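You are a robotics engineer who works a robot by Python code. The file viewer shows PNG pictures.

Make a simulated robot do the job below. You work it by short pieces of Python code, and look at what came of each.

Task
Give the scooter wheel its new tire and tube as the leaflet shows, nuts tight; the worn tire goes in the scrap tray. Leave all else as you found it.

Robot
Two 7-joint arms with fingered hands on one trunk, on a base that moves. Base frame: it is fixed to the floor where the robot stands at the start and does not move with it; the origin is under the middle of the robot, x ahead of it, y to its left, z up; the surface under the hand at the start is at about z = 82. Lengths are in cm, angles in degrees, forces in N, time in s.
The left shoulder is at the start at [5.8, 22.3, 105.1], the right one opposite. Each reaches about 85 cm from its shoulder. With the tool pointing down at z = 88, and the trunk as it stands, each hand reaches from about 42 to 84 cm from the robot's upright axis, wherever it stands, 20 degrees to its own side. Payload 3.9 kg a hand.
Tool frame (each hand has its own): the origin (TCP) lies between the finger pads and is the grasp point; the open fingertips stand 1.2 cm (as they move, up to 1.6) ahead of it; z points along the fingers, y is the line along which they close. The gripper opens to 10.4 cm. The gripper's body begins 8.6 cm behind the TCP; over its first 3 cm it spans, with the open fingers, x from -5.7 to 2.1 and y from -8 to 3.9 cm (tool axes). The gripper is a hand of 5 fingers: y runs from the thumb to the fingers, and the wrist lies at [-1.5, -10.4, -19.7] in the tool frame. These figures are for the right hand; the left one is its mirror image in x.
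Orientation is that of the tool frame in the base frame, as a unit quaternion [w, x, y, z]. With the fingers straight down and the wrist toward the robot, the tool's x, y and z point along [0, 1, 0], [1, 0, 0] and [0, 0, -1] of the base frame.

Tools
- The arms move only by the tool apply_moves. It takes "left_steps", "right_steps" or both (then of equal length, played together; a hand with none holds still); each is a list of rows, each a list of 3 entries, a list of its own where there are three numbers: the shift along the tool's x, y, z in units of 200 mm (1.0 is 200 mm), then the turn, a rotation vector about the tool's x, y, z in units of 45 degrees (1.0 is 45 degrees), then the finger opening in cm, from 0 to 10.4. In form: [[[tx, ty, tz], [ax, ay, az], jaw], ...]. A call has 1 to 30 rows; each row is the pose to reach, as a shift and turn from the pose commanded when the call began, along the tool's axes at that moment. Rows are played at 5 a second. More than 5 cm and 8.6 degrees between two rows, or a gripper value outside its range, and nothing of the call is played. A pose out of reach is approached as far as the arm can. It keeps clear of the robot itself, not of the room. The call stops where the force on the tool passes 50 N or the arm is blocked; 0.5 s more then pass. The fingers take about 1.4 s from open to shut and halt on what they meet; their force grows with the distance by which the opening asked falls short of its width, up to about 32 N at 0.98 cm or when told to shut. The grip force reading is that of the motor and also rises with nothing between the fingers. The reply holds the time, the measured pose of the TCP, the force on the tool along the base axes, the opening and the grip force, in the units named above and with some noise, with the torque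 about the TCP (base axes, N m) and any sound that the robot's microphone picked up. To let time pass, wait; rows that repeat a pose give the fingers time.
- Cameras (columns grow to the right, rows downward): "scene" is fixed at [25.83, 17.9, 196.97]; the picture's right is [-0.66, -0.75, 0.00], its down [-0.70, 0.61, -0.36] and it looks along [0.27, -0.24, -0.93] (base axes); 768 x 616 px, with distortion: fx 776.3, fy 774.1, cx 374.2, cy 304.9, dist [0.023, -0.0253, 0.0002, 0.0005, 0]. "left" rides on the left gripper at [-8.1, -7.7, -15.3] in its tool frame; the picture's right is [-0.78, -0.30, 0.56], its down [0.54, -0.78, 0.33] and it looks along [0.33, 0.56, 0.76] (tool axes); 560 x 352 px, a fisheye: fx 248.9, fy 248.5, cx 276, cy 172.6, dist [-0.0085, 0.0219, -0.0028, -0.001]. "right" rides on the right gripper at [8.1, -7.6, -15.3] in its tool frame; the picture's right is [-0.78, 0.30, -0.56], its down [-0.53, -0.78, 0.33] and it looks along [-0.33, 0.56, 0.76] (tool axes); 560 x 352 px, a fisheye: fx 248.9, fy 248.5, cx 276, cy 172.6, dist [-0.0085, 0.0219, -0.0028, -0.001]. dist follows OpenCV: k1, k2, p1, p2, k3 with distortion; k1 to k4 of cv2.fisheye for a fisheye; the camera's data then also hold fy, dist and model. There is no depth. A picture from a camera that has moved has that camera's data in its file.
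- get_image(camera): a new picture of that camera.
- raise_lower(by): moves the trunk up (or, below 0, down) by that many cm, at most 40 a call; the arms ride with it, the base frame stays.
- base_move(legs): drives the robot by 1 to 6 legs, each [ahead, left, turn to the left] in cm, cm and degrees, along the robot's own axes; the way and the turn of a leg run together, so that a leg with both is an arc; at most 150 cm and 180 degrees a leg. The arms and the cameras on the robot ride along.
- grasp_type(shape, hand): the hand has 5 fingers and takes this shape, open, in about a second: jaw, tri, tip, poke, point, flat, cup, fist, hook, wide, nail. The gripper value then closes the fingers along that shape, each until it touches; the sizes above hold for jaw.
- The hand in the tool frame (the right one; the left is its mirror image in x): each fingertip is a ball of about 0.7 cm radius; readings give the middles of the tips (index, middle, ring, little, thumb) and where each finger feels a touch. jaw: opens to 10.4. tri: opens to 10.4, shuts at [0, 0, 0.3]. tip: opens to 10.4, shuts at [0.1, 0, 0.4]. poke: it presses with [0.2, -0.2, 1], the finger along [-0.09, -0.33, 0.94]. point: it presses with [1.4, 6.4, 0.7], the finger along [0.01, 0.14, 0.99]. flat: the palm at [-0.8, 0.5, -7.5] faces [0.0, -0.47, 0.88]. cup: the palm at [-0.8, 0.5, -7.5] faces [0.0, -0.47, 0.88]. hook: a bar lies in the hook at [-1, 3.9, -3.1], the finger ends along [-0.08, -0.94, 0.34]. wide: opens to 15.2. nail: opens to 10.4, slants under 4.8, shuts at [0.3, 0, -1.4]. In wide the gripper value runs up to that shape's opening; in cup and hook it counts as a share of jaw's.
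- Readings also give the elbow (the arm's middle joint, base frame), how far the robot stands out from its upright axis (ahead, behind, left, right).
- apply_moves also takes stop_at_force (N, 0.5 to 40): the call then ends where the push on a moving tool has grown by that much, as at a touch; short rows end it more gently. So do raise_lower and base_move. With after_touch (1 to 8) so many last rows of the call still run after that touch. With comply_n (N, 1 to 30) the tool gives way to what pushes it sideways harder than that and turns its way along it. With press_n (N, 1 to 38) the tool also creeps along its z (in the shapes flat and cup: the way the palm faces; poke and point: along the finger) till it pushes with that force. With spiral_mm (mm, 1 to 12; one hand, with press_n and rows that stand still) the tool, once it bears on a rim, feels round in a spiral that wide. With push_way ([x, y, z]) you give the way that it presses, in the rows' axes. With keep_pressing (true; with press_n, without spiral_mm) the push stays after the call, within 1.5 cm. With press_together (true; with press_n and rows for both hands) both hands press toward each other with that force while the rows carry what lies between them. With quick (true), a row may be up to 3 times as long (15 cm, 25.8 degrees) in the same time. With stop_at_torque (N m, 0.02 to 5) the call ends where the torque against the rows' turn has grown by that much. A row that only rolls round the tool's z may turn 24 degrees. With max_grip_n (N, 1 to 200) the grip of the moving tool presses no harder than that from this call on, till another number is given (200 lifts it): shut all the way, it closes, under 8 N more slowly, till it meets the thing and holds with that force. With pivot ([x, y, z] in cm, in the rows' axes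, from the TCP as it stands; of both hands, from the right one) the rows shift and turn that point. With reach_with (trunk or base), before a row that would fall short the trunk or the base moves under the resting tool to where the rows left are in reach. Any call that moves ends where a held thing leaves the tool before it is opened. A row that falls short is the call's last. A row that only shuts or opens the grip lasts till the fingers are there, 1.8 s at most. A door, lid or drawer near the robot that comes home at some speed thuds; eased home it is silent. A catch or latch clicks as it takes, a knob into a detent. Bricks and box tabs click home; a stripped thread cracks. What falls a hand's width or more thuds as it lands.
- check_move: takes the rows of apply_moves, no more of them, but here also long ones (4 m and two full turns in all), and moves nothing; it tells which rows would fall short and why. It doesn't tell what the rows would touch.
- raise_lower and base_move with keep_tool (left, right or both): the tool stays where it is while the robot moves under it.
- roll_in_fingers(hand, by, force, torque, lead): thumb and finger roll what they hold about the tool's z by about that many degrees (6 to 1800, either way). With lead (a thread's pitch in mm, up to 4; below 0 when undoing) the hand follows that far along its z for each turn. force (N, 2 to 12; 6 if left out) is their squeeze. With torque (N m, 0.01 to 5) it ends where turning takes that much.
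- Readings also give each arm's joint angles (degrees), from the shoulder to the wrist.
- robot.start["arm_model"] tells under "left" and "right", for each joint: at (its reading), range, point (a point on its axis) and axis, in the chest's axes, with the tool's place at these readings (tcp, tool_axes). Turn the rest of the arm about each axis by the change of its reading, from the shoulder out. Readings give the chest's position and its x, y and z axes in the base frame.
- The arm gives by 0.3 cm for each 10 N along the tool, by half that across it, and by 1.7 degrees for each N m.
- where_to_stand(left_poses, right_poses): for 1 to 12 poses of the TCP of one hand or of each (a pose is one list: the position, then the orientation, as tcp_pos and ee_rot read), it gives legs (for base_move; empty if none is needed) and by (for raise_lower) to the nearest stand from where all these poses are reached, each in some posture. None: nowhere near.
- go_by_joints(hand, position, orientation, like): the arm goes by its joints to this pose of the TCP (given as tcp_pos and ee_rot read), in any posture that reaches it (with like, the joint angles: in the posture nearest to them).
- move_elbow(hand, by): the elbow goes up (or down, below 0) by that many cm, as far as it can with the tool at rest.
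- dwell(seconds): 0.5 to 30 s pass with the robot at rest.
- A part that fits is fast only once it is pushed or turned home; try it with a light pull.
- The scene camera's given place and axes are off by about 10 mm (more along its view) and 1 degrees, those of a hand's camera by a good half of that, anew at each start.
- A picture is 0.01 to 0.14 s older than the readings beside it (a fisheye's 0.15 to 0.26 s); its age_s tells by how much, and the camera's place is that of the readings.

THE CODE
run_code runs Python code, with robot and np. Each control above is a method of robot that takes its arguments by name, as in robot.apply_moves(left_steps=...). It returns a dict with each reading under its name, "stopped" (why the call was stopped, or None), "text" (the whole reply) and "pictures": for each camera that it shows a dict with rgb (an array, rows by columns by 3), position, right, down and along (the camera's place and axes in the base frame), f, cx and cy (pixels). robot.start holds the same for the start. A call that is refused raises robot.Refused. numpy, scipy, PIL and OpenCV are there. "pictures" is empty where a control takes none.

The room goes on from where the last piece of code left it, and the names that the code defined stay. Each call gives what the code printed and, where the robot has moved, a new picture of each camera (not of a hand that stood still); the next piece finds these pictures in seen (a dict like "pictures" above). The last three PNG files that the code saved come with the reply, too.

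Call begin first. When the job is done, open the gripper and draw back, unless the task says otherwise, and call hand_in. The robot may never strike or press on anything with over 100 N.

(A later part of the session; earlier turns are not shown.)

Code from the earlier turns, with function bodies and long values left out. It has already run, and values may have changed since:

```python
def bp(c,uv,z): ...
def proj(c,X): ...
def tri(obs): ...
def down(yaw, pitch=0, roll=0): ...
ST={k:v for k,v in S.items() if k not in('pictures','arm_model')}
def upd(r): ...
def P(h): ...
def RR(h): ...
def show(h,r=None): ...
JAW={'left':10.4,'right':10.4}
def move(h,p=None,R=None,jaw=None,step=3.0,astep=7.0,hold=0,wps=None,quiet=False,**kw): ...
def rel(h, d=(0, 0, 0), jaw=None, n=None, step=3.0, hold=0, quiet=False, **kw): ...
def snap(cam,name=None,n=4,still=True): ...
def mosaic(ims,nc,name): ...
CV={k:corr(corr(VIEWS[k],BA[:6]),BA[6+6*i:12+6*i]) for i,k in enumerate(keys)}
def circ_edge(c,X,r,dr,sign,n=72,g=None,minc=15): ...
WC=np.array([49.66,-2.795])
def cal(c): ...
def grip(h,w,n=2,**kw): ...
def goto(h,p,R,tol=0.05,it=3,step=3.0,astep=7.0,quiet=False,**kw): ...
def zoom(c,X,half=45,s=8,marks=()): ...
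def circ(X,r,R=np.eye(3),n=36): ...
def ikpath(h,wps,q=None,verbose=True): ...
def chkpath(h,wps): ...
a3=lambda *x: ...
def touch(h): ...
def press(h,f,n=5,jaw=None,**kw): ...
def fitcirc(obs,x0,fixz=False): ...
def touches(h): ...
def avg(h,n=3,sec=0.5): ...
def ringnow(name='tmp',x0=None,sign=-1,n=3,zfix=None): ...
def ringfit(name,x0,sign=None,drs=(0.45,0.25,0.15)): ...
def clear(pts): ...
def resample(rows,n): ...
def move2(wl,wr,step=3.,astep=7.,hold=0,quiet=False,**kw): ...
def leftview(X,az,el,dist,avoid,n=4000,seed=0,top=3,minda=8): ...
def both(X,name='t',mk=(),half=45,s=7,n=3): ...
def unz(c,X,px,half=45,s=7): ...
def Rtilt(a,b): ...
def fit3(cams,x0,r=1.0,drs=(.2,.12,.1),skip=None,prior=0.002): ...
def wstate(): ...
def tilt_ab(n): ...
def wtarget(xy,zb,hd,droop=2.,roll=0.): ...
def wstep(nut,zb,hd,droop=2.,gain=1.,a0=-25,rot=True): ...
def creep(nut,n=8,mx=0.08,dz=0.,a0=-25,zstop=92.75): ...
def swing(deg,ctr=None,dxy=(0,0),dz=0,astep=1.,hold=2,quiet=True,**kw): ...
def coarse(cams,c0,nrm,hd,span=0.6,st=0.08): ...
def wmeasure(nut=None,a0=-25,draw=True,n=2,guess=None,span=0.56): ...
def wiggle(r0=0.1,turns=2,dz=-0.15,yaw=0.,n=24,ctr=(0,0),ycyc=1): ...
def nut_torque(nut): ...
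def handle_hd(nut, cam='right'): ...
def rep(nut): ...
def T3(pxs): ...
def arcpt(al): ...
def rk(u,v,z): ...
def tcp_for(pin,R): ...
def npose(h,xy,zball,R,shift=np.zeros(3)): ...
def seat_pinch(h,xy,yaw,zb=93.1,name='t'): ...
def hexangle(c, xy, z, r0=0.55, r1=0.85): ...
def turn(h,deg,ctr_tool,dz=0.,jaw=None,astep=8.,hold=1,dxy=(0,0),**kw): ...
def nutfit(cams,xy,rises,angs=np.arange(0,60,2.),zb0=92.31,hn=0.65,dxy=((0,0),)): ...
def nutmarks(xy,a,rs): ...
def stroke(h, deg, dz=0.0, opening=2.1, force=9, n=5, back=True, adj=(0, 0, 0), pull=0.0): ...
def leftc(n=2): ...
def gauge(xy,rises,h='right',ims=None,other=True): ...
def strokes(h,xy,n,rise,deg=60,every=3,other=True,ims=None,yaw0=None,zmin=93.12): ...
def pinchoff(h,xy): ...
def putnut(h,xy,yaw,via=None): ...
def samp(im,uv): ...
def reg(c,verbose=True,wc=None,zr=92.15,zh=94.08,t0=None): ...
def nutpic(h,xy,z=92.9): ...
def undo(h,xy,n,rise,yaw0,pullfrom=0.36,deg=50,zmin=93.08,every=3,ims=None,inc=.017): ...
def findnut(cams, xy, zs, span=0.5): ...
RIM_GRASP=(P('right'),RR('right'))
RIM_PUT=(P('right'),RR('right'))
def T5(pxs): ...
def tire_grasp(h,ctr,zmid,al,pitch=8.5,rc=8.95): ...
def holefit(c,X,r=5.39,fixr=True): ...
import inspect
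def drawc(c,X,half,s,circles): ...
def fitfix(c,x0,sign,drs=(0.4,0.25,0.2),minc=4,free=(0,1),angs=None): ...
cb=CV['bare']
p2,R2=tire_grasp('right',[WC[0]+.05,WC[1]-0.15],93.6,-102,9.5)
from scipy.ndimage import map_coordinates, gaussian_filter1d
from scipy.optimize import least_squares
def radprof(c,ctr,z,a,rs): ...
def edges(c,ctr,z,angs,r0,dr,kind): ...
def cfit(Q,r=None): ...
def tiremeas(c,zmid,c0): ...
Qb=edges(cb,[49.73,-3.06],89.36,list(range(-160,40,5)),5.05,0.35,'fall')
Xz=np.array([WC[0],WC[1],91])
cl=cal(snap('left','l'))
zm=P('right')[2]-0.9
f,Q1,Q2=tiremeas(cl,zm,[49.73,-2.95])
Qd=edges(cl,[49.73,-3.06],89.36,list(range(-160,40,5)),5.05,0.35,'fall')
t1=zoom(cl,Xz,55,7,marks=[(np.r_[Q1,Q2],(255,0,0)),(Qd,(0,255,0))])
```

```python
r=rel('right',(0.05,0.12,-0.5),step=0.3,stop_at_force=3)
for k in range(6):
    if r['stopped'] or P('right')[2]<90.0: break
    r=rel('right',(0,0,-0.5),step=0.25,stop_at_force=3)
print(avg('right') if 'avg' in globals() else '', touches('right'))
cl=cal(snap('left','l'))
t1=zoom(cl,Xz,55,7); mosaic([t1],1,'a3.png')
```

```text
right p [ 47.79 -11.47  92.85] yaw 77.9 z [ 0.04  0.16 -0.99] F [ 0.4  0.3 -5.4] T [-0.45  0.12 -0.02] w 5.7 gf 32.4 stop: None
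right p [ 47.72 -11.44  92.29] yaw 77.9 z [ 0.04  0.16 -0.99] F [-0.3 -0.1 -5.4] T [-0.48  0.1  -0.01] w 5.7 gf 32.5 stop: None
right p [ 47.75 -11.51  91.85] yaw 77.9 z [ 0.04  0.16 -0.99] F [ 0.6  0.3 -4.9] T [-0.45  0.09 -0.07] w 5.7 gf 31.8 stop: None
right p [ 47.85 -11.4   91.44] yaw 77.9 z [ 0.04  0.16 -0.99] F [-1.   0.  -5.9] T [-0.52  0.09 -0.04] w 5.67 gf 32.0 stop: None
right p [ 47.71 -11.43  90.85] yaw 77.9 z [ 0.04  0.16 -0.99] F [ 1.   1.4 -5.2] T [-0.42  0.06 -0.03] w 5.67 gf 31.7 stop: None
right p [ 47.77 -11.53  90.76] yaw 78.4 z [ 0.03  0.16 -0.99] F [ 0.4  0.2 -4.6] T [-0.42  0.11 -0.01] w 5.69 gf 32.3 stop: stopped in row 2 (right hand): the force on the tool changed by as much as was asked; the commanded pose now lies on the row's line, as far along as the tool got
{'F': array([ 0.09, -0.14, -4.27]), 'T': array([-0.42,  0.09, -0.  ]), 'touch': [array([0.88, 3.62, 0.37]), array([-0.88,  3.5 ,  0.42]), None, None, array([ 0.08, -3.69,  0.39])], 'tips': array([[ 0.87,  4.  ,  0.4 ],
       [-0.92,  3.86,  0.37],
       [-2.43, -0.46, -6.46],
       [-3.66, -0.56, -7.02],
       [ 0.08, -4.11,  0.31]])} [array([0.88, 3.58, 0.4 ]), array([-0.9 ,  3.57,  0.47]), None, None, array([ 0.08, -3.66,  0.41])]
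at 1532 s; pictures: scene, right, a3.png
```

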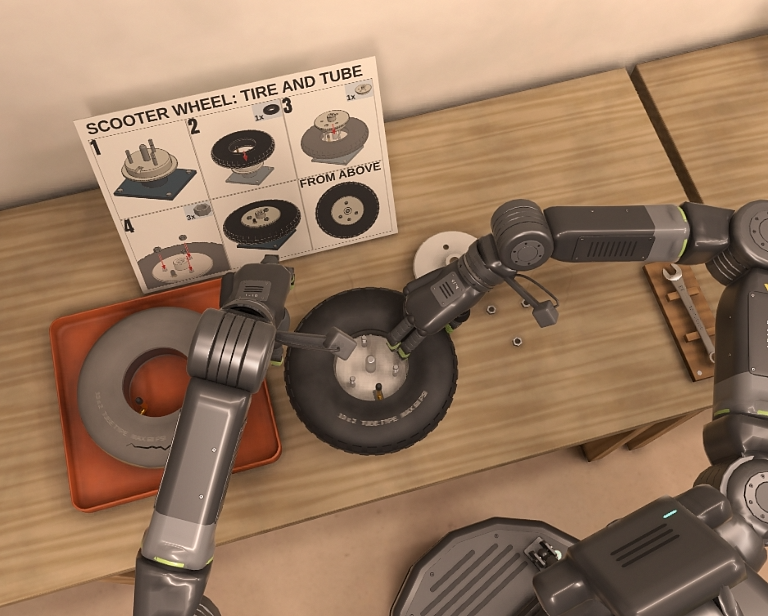

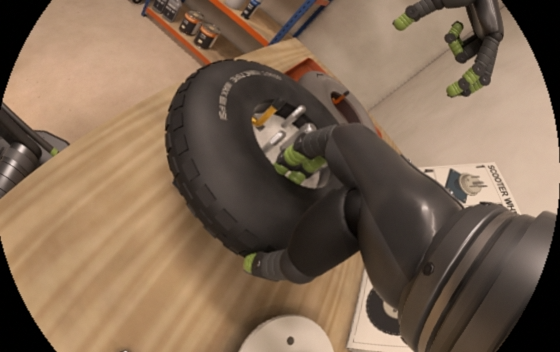

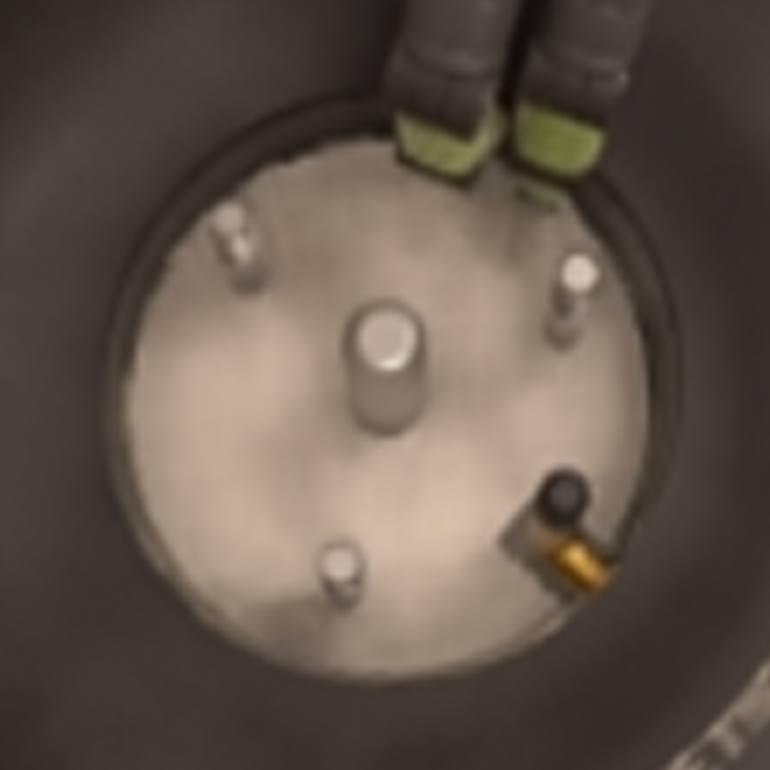

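```python
for k in range(5):
    r=rel('right',(0,0,-0.12),hold=2,quiet=True)
    a=avg('right'); print(P('right'),a['F'],a['T'])
    if a['F'][2]>0.5: break
cl=cal(snap('left','l'))
t1=zoom(cl,Xz,55,7); mosaic([t1],1,'a3.png')
```

```text
[ 47.77 -11.55  90.73] [ 0.69  1.61 -0.36] [-0.4   0.06 -0.04]
[ 47.77 -11.55  90.73] [ 0.93  1.94 -0.02] [-0.4   0.06 -0.04]
[ 47.78 -11.55  90.71] [-0.54  0.14  2.69] [-0.35  0.07 -0.06]
at 1539 s; pictures: scene, a3.png
```

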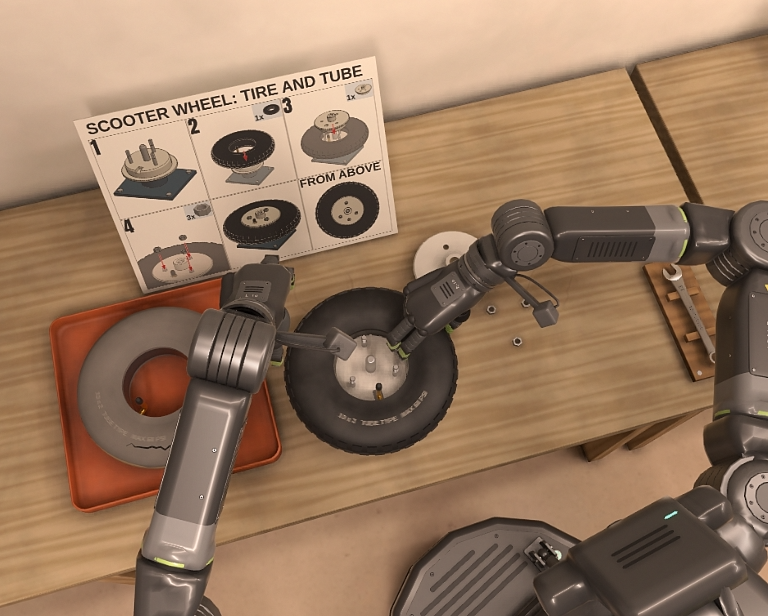

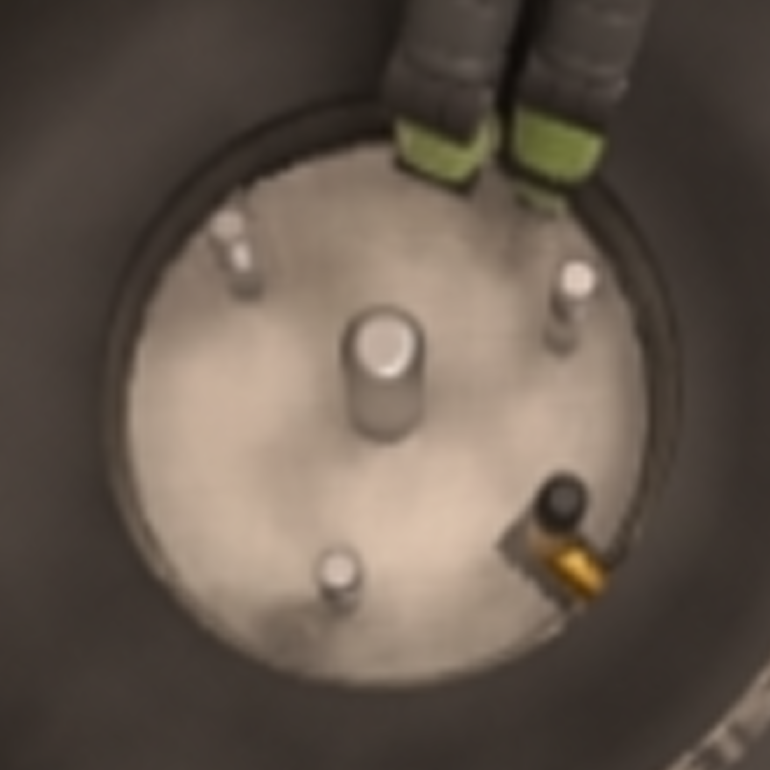

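```python
def tiltby(h,axis,deg,d=(0,0,0),hold=2):
    from scipy.spatial.transform import Rotation as Ro
    R=RR(h); w=R.T@(np.array(axis,float)/np.linalg.norm(axis))*deg/45; t=R.T@np.array(d,float)/20
    rows=[[list(t),list(w),JAW[h]]]*(1+hold)
    r=robot.apply_moves(**{h+'_steps':rows}); upd(r); return r
print(JAW)
ax=RR('right')[:,0].copy(); print(ax)
for k in range(6):
    r=tiltby('right',ax,0.6,d=(0,0,0.02 if k==0 else 0))
    a=avg('right'); print(P('right'),RR('right')[:,2],a['F'],a['T'])
    if a['T'][0]>-0.12: break
cl=cal(snap('left','l'))
t1=zoom(cl,Xz,55,7); mosaic([t1],1,'a3.png')
```

```text
{'left': 8.5, 'right': 0}
[-0.98  0.2   0.  ]
[ 47.77 -11.53  90.72] [ 0.03  0.16 -0.99] [ 0.43 -0.23  3.  ] [-0.26  0.05 -0.03]
[ 47.76 -11.53  90.72] [ 0.03  0.15 -0.99] [ 0.5  -0.84  2.87] [-0.17  0.03  0.  ]
[ 47.76 -11.52  90.72] [ 0.03  0.15 -0.99] [ 0.54 -0.96  2.55] [ 0.05  0.01 -0.  ]
at 1546 s; pictures: scene, a3.png
```

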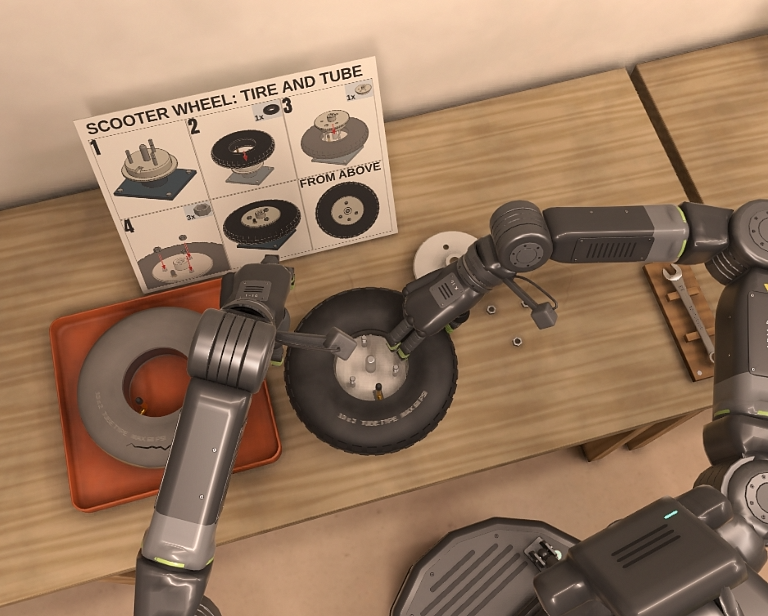

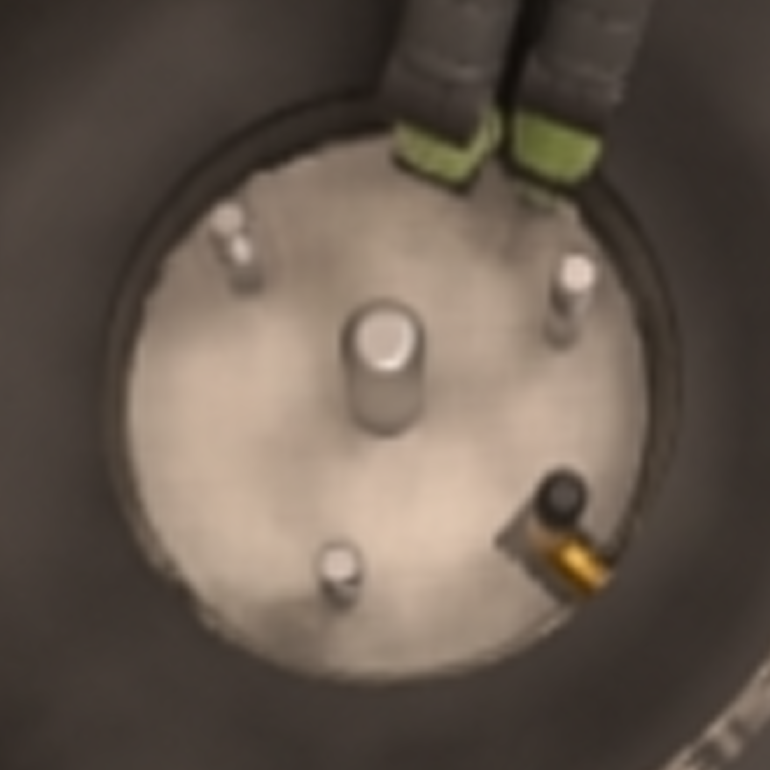

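```python
r=rel('right',(0,0,0.05),quiet=True)
r=grip('right',8.3,4); show('right'); print(touches('right'))
r=rel('right',(0,0,2.0),step=0.5,stop_at_force=3); print(touches('right'))
assert not r['stopped']
r=rel('right',(0,0,7),step=1.5,stop_at_force=4)
cl=cal(snap('left','l')); cr=cal(snap('right','r'))
t1=zoom(cl,Xz,55,6); t2=zoom(cr,Xz,55,6); mosaic([t1,t2],2,'a3.png')
```

```text
right p [ 47.78 -11.52  90.73] yaw 78.6 z [ 0.03  0.15 -0.99] F [ 0.1 -0.7  0.2] T [-0.04  0.03  0.02] w 8.15 gf 0.0 stop: None
[None, None, None, None, None]
right p [ 47.51 -11.41  92.6 ] yaw 78.1 z [ 0.03  0.13 -0.99] F [ 0.8 -0.4 -0.1] T [ 0.03  0.02 -0.03] w 8.15 gf 0.1 stop: None
[None, None, None, None, None]
right p [ 47.65 -11.47  99.52] yaw 78.1 z [ 0.02  0.13 -0.99] F [ 0.5 -0.2  0.8] T [-0.04  0.01 -0.01] w 8.15 gf 0.0 stop: None
at 1553 s; pictures: scene, right, a3.png
```

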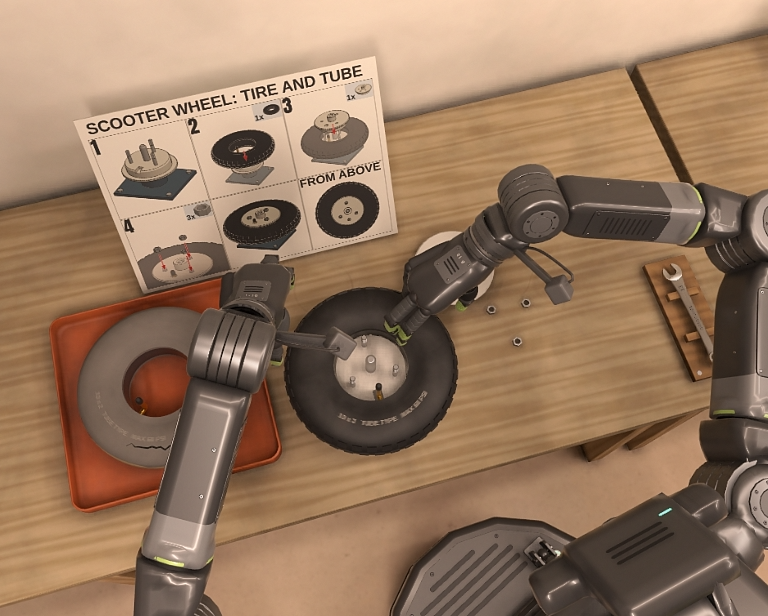

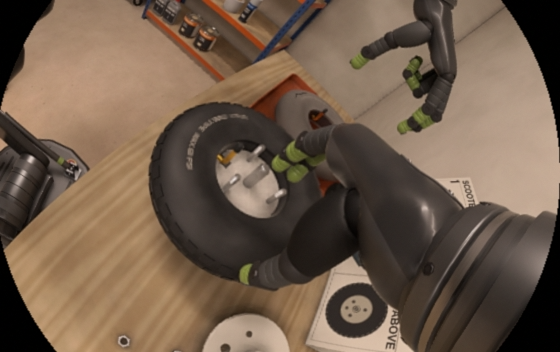

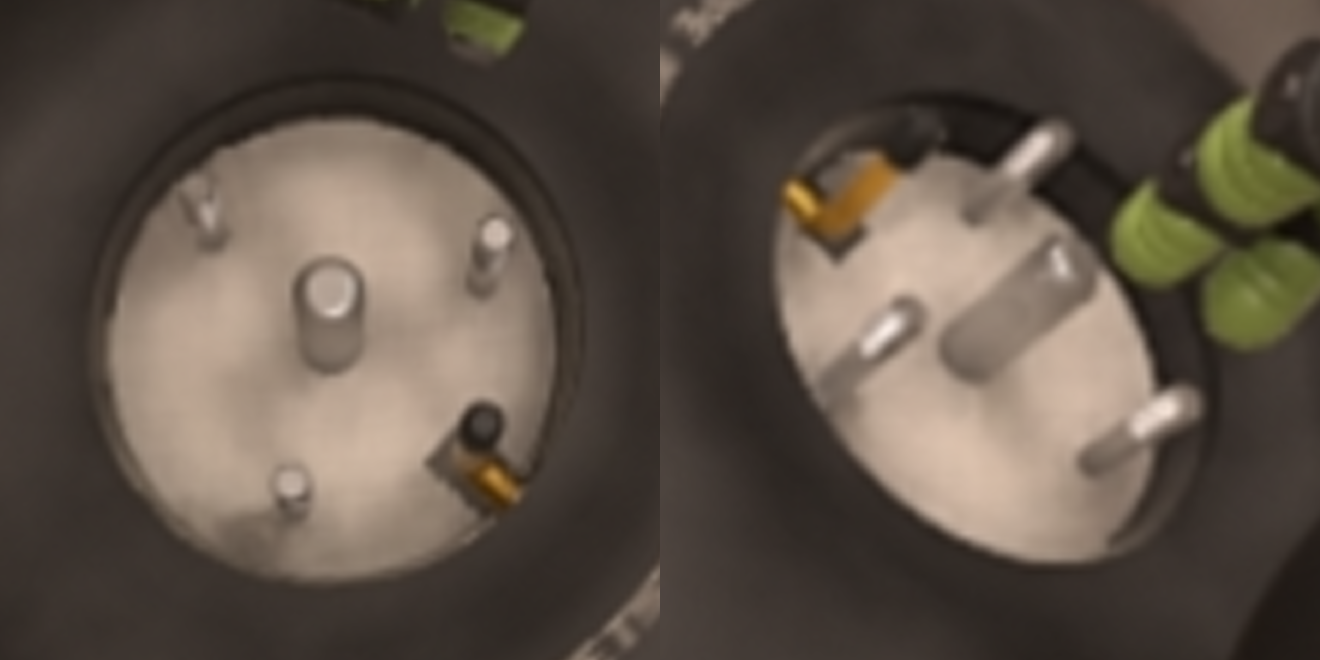

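```python
for nm,a,b in [('cap',(483,424),(260,128)),('B',(291,485),(392,138)),('C',(495,232),(243,315)),('A',(197,188),(520,405)),('axle',(331,290),(408,262)),('elbow',(468,463),(165,222))]:
    q,e=tri([(cl,unz(cl,Xz,a,55,6)),(cr,unz(cr,Xz,b,55,6))]); print(nm,q,e)
print(list(CV.keys()))
for zt in (90.6,90.8,91.0,91.2,91.4):
    Q1=edges(cl,[49.73,-2.95],zt,list(range(-165,20,5)),5.33,0.3,'min')
    Q2=edges(cr,[49.7,-2.8],zt,list(range(20,130,5)),5.33,0.5,'min')
    Q3=edges(cr,[49.7,-2.8],zt,list(range(-150,-50,5)),5.33,0.5,'fall')
    print(zt,cfit(Q1),cfit(np.r_[Q2,Q3]))
```

```text
cap [46.09 -1.18 93.87] [0.05, 0.05]
B [49.36  0.8  93.2 ] [0.05, 0.05]
C [46.72 -4.92 93.2 ] [0.09, 0.09]
A [52.94 -4.35 93.19] [0.05, 0.05]
axle [49.61 -2.8  93.98] [0.08, 0.08]
elbow [46.   -1.09 89.87] [0.09, 0.09]
['r0', 'c0', 'c1', 'c2', 'c3', 'c4', 'c5', 'c6', 'c7', 'c8', 'c9', 'c10', 'w0', 'w1', 'w2', 'w3', 'w4', 'w5', 'wg', 'wg2', 'wg3', 'a0', 'f0', 'f1', 'f2', 'f3', 'f4', 'f5', 'l1', 'l2', 'l3', 'l4', 'l5', 'l6', 'l7', 'l8', 'l9', 'l10', 'l11', 'g0', 'g1', 'g2', 'g3', 'g4', 'a1', 'a1l', 'a2', 'a2l', 't', 'tl', 'k0', 'k1', 'k2', 'k3', 'm2', 'm2l', 'm3', 'm3l', 'm4', 'm4l', 'o0', 'o1', 'o2', 'o3', 'ol', 'nt0', 'nt1', 'nt2', 'nt3', 'tg0', 'tg1', 'bare']
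90.6 (array([49.77, -3.02,  5.49]), np.float64(0.008292802662029253), 37) (array([49.62, -2.69,  5.13]), np.float64(0.1395116086946615), 27)
90.8 (array([49.76, -2.97,  5.46]), np.float64(0.0059292409970828075), 37) (array([49.8 , -2.74,  4.99]), np.float64(0.0673463209403593), 27)
91.0 (array([49.74, -2.93,  5.43]), np.float64(0.006489620927049522), 37) (array([49.92, -2.37,  5.34]), np.float64(0.028609508747433843), 35)
91.2 (array([49.73, -2.89,  5.39]), np.float64(0.007719447693047776), 37) (array([49.87, -2.47,  5.3 ]), np.float64(0.03834544988135402), 38)
91.4 (array([49.71, -2.85,  5.35]), np.float64(0.0089903524840933), 37) (array([49.78, -2.59,  5.28]), np.float64(0.03876109445941278), 39)
at 1553 s; pictures: none, as the robot has not moved
```

```python
ks=['o0','o1','o2','o3','ol']
tl=[]
for k in ks:
    c=CV[k]; print(k,c['position'])
    tl.append(zoom(c,Xz,55,4,marks=[(np.array([[46.09,-1.18,93.87],[46,-1.09,89.87],[49.36,.8,93.2],[46.72,-4.92,93.2],[52.94,-4.35,93.19]]),(255,0,0)),(circ([*WC[:2],91.3],5.35),(0,255,0))]))
tl.append(zoom(cr,Xz,55,4,marks=[(np.array([[46.09,-1.18,93.87],[46,-1.09,89.87],[49.36,.8,93.2],[46.72,-4.92,93.2],[52.94,-4.35,93.19]]),(255,0,0)),(circ([*WC[:2],91.3],5.35),(0,255,0))]))
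mosaic(tl,3,'cmp.png')
```

```text
o0 [ 44.97  -6.16 115.38]
o1 [ 35.24  -9.06 114.62]
o2 [ 36.44   2.09 114.01]
o3 [ 46.1  -12.04 115.31]
ol [ 47.63  18.13 113.07]
at 1553 s; pictures: cmp.png
```

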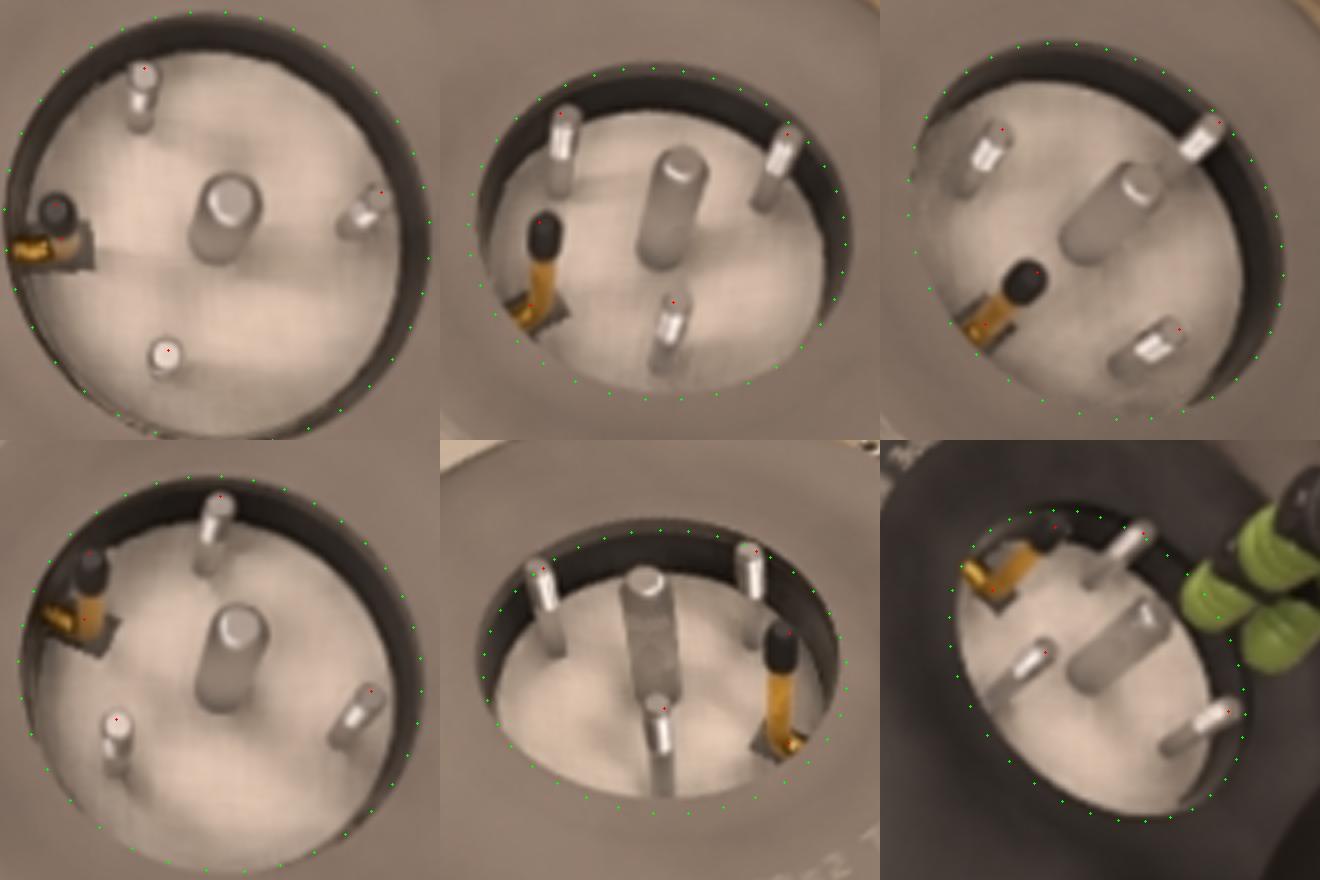

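```python
def camR(c): return np.c_[c['right'],c['down'],c['along']]
def toolpose_for(h,cold,cnow):
    Rrel=RR(h).T@camR(cnow); prel=RR(h).T@(np.array(cnow['position'])-P(h))
    R=camR(cold)@Rrel.T; p=np.array(cold['position'])-R@prel
    return p,R
p,R=toolpose_for('right',CV['o1'],cr); print(p,R)
r=move('right',p,R)
c1=cal(snap('right'))
mosaic([zoom(CV['o1'],Xz,100,3),zoom(c1,Xz,100,3)],2,'cmp.png')
mosaic([zoom(CV['o1'],Xz,50,6),zoom(c1,Xz,50,6)],2,'cmp2.png')
```

```text
[ 43.38 -17.04  98.85] [[-0.  1.  0.]
 [ 1.  0.  0.]
 [ 0.  0. -1.]]
right p [ 43.55 -16.88  98.91] yaw -0.2 z [ 0.01  0.   -1.  ] F [-0.8 -1.2 -0.5] T [-0.01  0.    0.  ] w 8.15 gf 0.1 stop: None
at 1556 s; pictures: scene, right, cmp.png, cmp2.png
```

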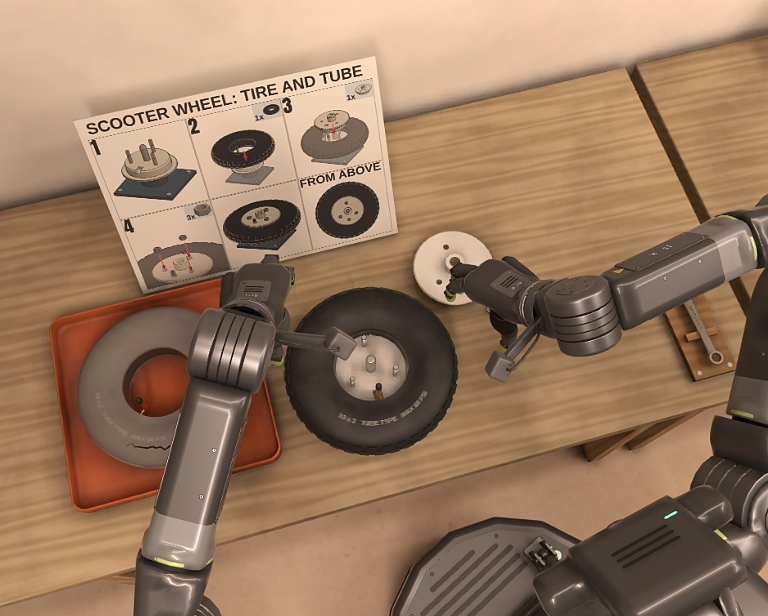

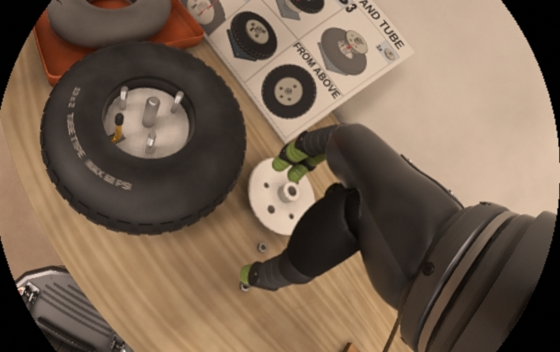

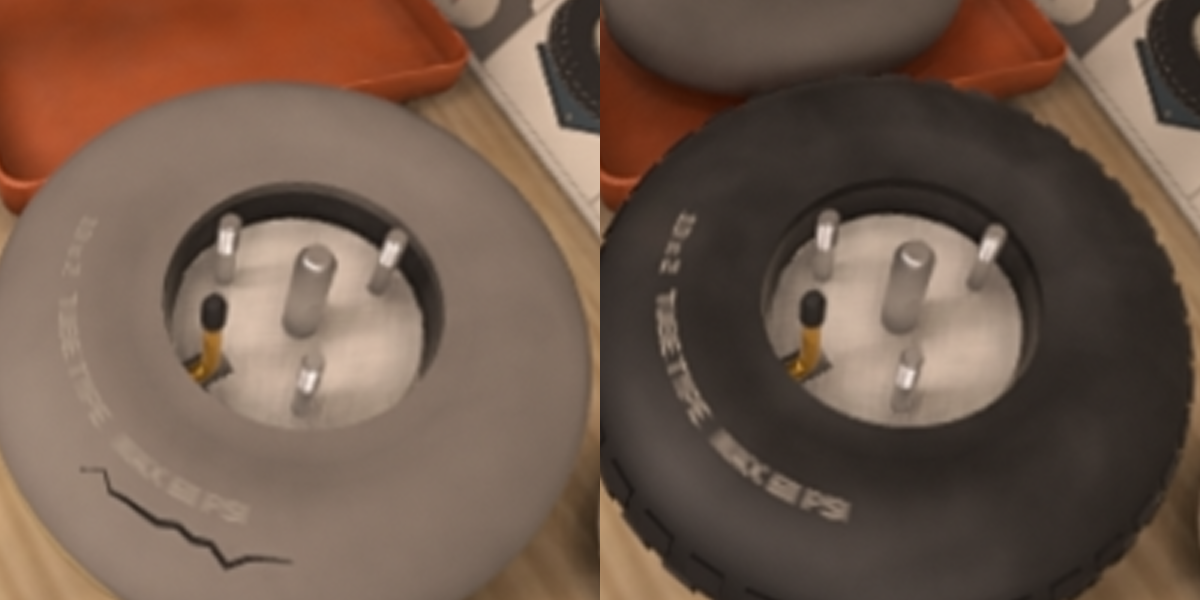

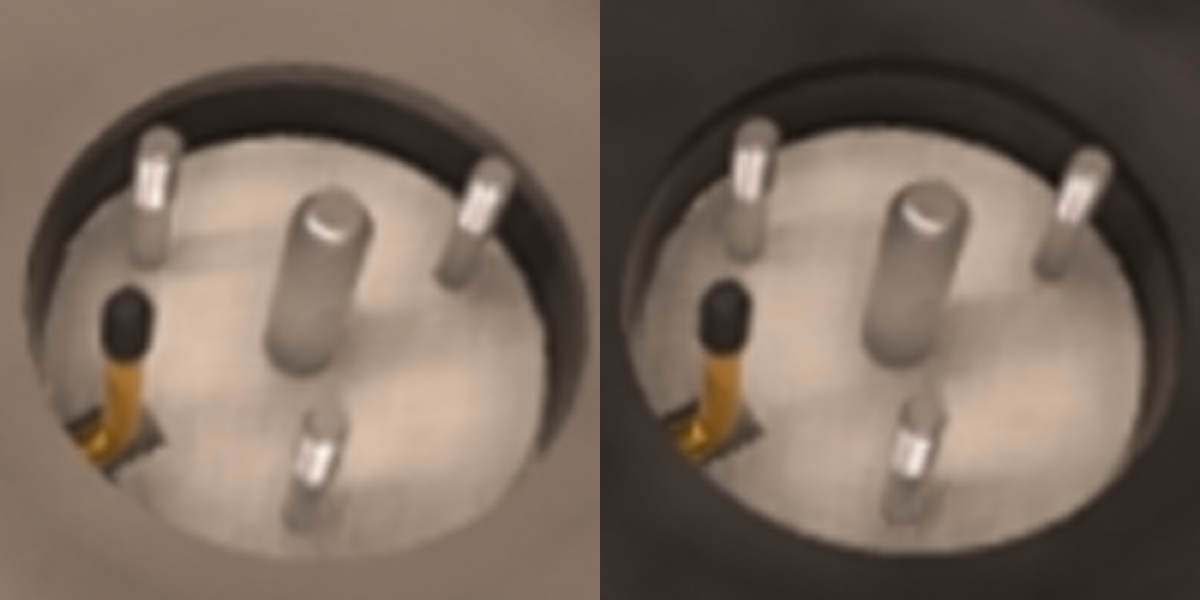

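```python
print(RIM_GRASP,RIM_PUT)
RC=np.array([55.3,-24.2,84.9])
RV=[]
for p,R in [((59.5,-33,96),down(0)),((58,-33,95),down(20)),((63,-31,95),down(0))]:
    r=move('right',np.array(p,float),R)
    RV.append(cal(snap('right')))
mosaic([zoom(c,RC,70,3) for c in RV],3,'rim.png')
print([c['position'] for c in RV])
```

```text
(array([49.58, -2.49, 93.67]), array([[-0.21,  0.98,  0.  ],
       [ 0.98,  0.21, -0.  ],
       [-0.  ,  0.  , -1.  ]])) (array([ 55.27, -24.03,  86.04]), array([[-0.21,  0.98,  0.01],
       [ 0.98,  0.21, -0.  ],
       [-0.  ,  0.01, -1.  ]]))
right p [ 59.4  -33.24  95.78] yaw 0.2 z [-0.  0. -1.] F [0.9 0.6 1.1] T [ 0.   -0.02  0.03] w 8.15 gf 0.0 stop: None
right p [ 58.   -32.97  95.1 ] yaw 20.0 z [ 0.   -0.01 -1.  ] F [ 0.8 -0.3 -0.5] T [ 0.   -0.01  0.  ] w 8.15 gf 0.1 stop: None
right p [ 62.85 -30.95  95.26] yaw -0.0 z [ 0.  0. -1.] F [0.1 0.3 0.9] T [-0.02  0.    0.01] w 8.15 gf 0.0 stop: None
[array([ 51.21, -25.27, 111.51]), array([ 47.57, -28.17, 110.92]), array([ 54.53, -23.  , 111.01])]
at 1561 s; pictures: scene, right, rim.png
```

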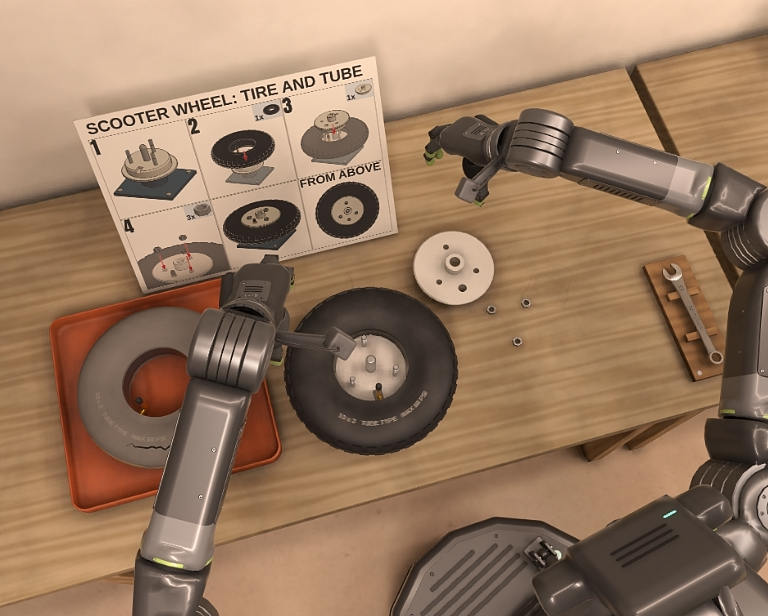

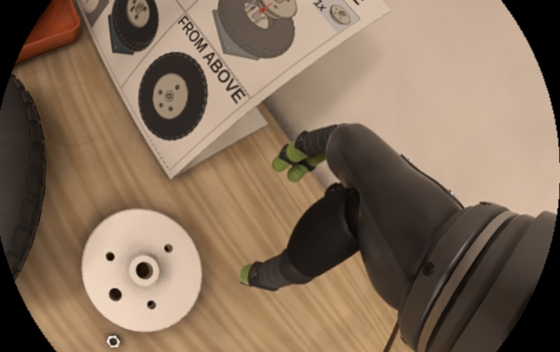

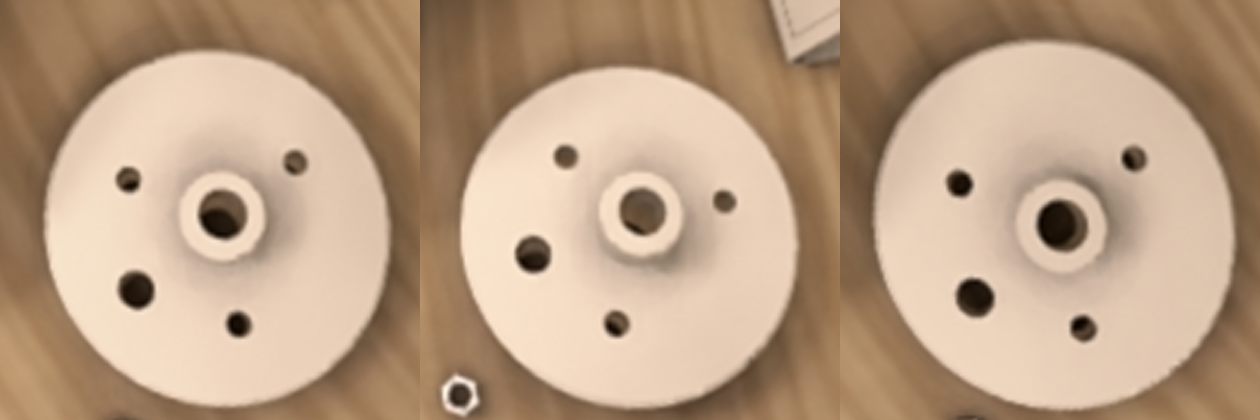

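```python
from scipy.spatial.transform import Rotation as Ro
def holefit(c,ctr,z,r,dr=0.25):
    ctr=np.array(ctr,float)[:2]
    for it in range(3):
        Q=edges(c,ctr,z,range(0,360,12),r,dr if it==0 else .18,'rise')
        s=least_squares(lambda v:np.hypot(Q[:,0]-v[0],Q[:,1]-v[1])-v[2],[*ctr,r],loss='soft_l1',f_scale=.02); ctr=s.x[:2]
    return s.x
def cfit2(Q,x0):
    s=least_squares(lambda v:np.hypot(Q[:,0]-v[0],Q[:,1]-v[1])-v[2],x0,loss='soft_l1',f_scale=.03); return s.x
for c in RV:
    ctr=np.array([55.3,-24.2]);z=84.9
    for it in range(3):
        Q=edges(c,ctr,z,range(0,360,6),6.36,0.6 if it==0 else .3,'fall'); f=cfit2(Q,[*ctr,6.36]); ctr=f[:2]
    out=[]
    for a,rr,hr in [(-24.8,3.6,.47),(95.2,3.6,.47),(-144.8,3.6,.47),(155.2,3.9,.72)]:
        hf=holefit(c,ctr+rr*np.array([np.cos(np.radians(a)),np.sin(np.radians(a))]),z,hr,.4)
        d=hf[:2]-ctr; out.append((round(np.hypot(*d),2),round(np.degrees(np.arctan2(d[1],d[0]))-a,1),round(hf[2],2)))
    hb=holefit(c,ctr,86.68,0.85,.4)
    print(f,np.array(out).tolist(),hb)
```

```text
[ 55.09 -24.62   6.23] [[3.59, 3.1, 0.44], [3.55, 1.6, 0.43], [3.5, 3.1, 0.43], [3.79, 2.3, 0.63]] [ 55.15 -24.61   0.81]
[ 54.97 -24.66   6.28] [[3.64, 3.7, 0.44], [3.59, 1.2, 0.44], [3.48, 3.4, 0.44], [3.79, 1.8, 0.64]] [ 55.07 -24.64   0.81]
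[ 54.98 -24.52   6.23] [[3.59, 2.1, 0.43], [3.51, 1.6, 0.43], [3.54, 2.7, 0.44], [3.8, 2.5, 0.63]] [ 55.01 -24.58   0.81]
at 1561 s; pictures: none, as the robot has not moved
```

```python
cl=cal(snap('left'))
pl,Rl=toolpose_for('left',CV['ol'],cl); print(pl,Rl)
r=move('left',pl,Rl,wps=None)
CV['ref_l']=cal(snap('left'))
RC=np.array([55.05,-24.58,84.6])
Rr=down(14.4)
r=move('right',np.array([55.05,-24.58,93]),Rr,jaw=4.4)
r=goto('right',np.array([55.05,-24.58,89]),Rr)
c=cal(snap('right'))
print(ST['right_fingertips'])
z=84.62;ctr=RC[:2]
for it in range(3):
    Q=edges(c,ctr,z,range(20,260,4),6.36,0.6 if it==0 else .3,'fall'); f=cfit2(Q,[*ctr,6.36]); ctr=f[:2]
print(f)
mosaic([zoom(c,RC,90,4,marks=[(Q,(255,0,0))]),zoom(CV['ref_l'],Xz,90,4)],2,'rim.png')
```

```text
[59.89 16.66 99.1 ] [[ 0.71  0.7   0.12]
 [ 0.71 -0.7  -0.12]
 [-0.    0.17 -0.98]]
left p [60.13 16.6  99.31] yaw -44.9 z [ 0.12 -0.12 -0.98] F [0.2 0.5 0.6] T [ 0.02  0.   -0.02] w 8.57 gf 0.1 stop: None
right p [ 55.13 -24.56  92.71] yaw 14.4 z [ 0. -0. -1.] F [-0.6  0.1  0.6] T [0.03 0.   0.  ] w 3.71 gf 0.0 stop: None
right p [ 55.08 -24.52  89.02] yaw 14.4 z [-0.    0.01 -1.  ] F [ 0.4 -0.7  0.3] T [ 0.    0.06 -0.04] w 4.43 gf 0.1 stop: None
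[[0.83, 2.81, 0.41], [-0.99, 2.92, 0.44], [-2.43, -0.72, -5.46], [-3.63, -0.85, -6.13], [0.08, -2.94, 0.34]]
[ 55.06 -24.59   6.36]
at 1567 s; pictures: scene, right, left, rim.png
```

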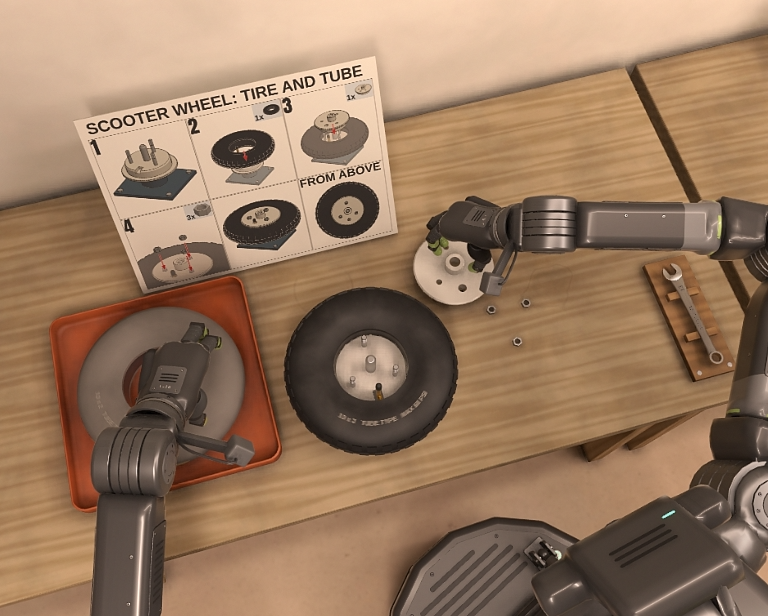

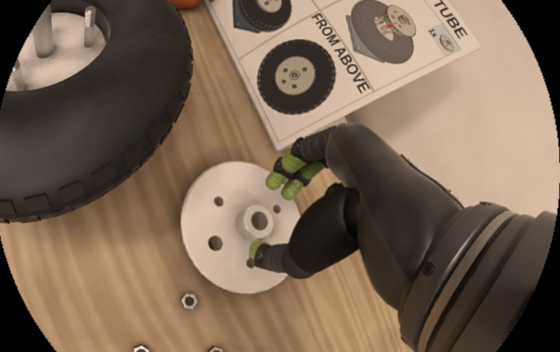

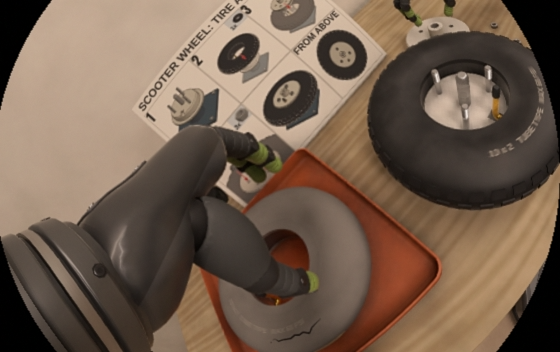

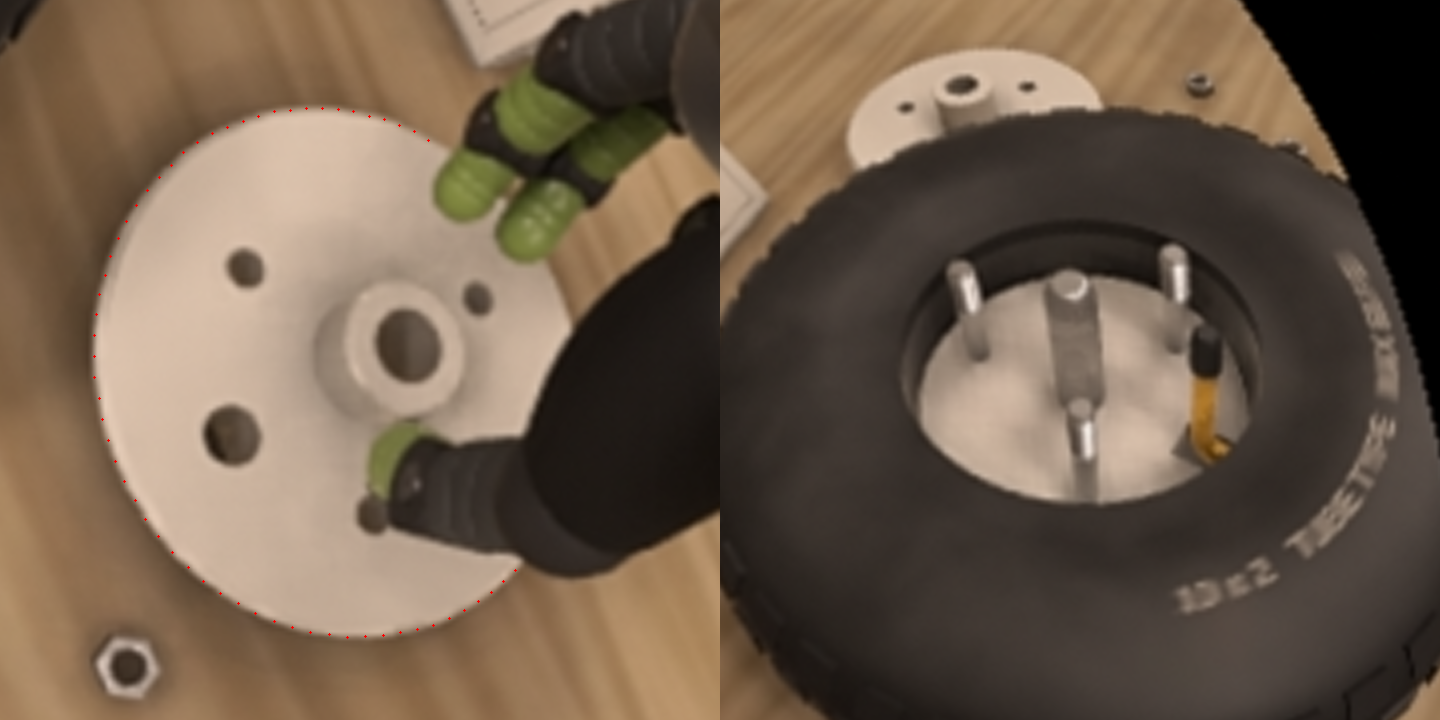

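```python
Rr=down(17.4)
pr=np.array([55.06,-24.59,86.02])-0.08*Rr[:,1]
r=goto('right',pr+np.array([0,0,2]),Rr)
r=move('right',pr,Rr,step=0.5,stop_at_force=3)
r=goto('right',pr,Rr)
CV['rg0']=cal(snap('right'))
r=grip('right',0,5,max_grip_n=5); show('right'); a=avg('right'); print(a)
CV['rg1']=cal(snap('right'))
mosaic([zoom(CV['rg0'],RC,90,4),zoom(CV['rg1'],RC,90,4)],2,'rim.png')
```

```text
right p [ 54.95 -24.6   88.02] yaw 17.3 z [-0. -0. -1.] F [-0.4  0.3 -0.1] T [ 0.02 -0.01  0.  ] w 4.43 gf 0.0 stop: None
right p [ 54.8  -24.55  85.93] yaw 17.3 z [-0. -0. -1.] F [0.2 0.  0.9] T [-0.02  0.02 -0.01] w 4.43 gf 0.2 stop: None
right p [ 54.97 -24.64  86.03] yaw 17.6 z [ 0.  0. -1.] F [ 0.1 -0.2 -0.2] T [ 0.    0.01 -0.01] w 4.43 gf 0.0 stop: None
right p [ 55.   -24.62  86.04] yaw 17.6 z [ 0.  0. -1.] F [ 1.   0.9 -0.8] T [-0.01  0.01 -0.02] w 2.3 gf 3.3 stop: None
{'F': array([ 0.89,  0.64, -0.09]), 'T': array([ 0.01, -0.02, -0.01]), 'touch': [array([0.59, 1.19, 0.4 ]), array([-0.68,  1.28,  0.38]), None, None, array([-0.11, -1.43,  0.31])], 'tips': array([[ 0.8 ,  1.65,  0.41],
       [-0.97,  1.99,  0.37],
       [-2.55, -0.66, -6.11],
       [-3.69, -0.76, -6.68],
       [-0.03, -1.98,  0.31]])}
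at 1577 s; pictures: scene, right, rim.png
```

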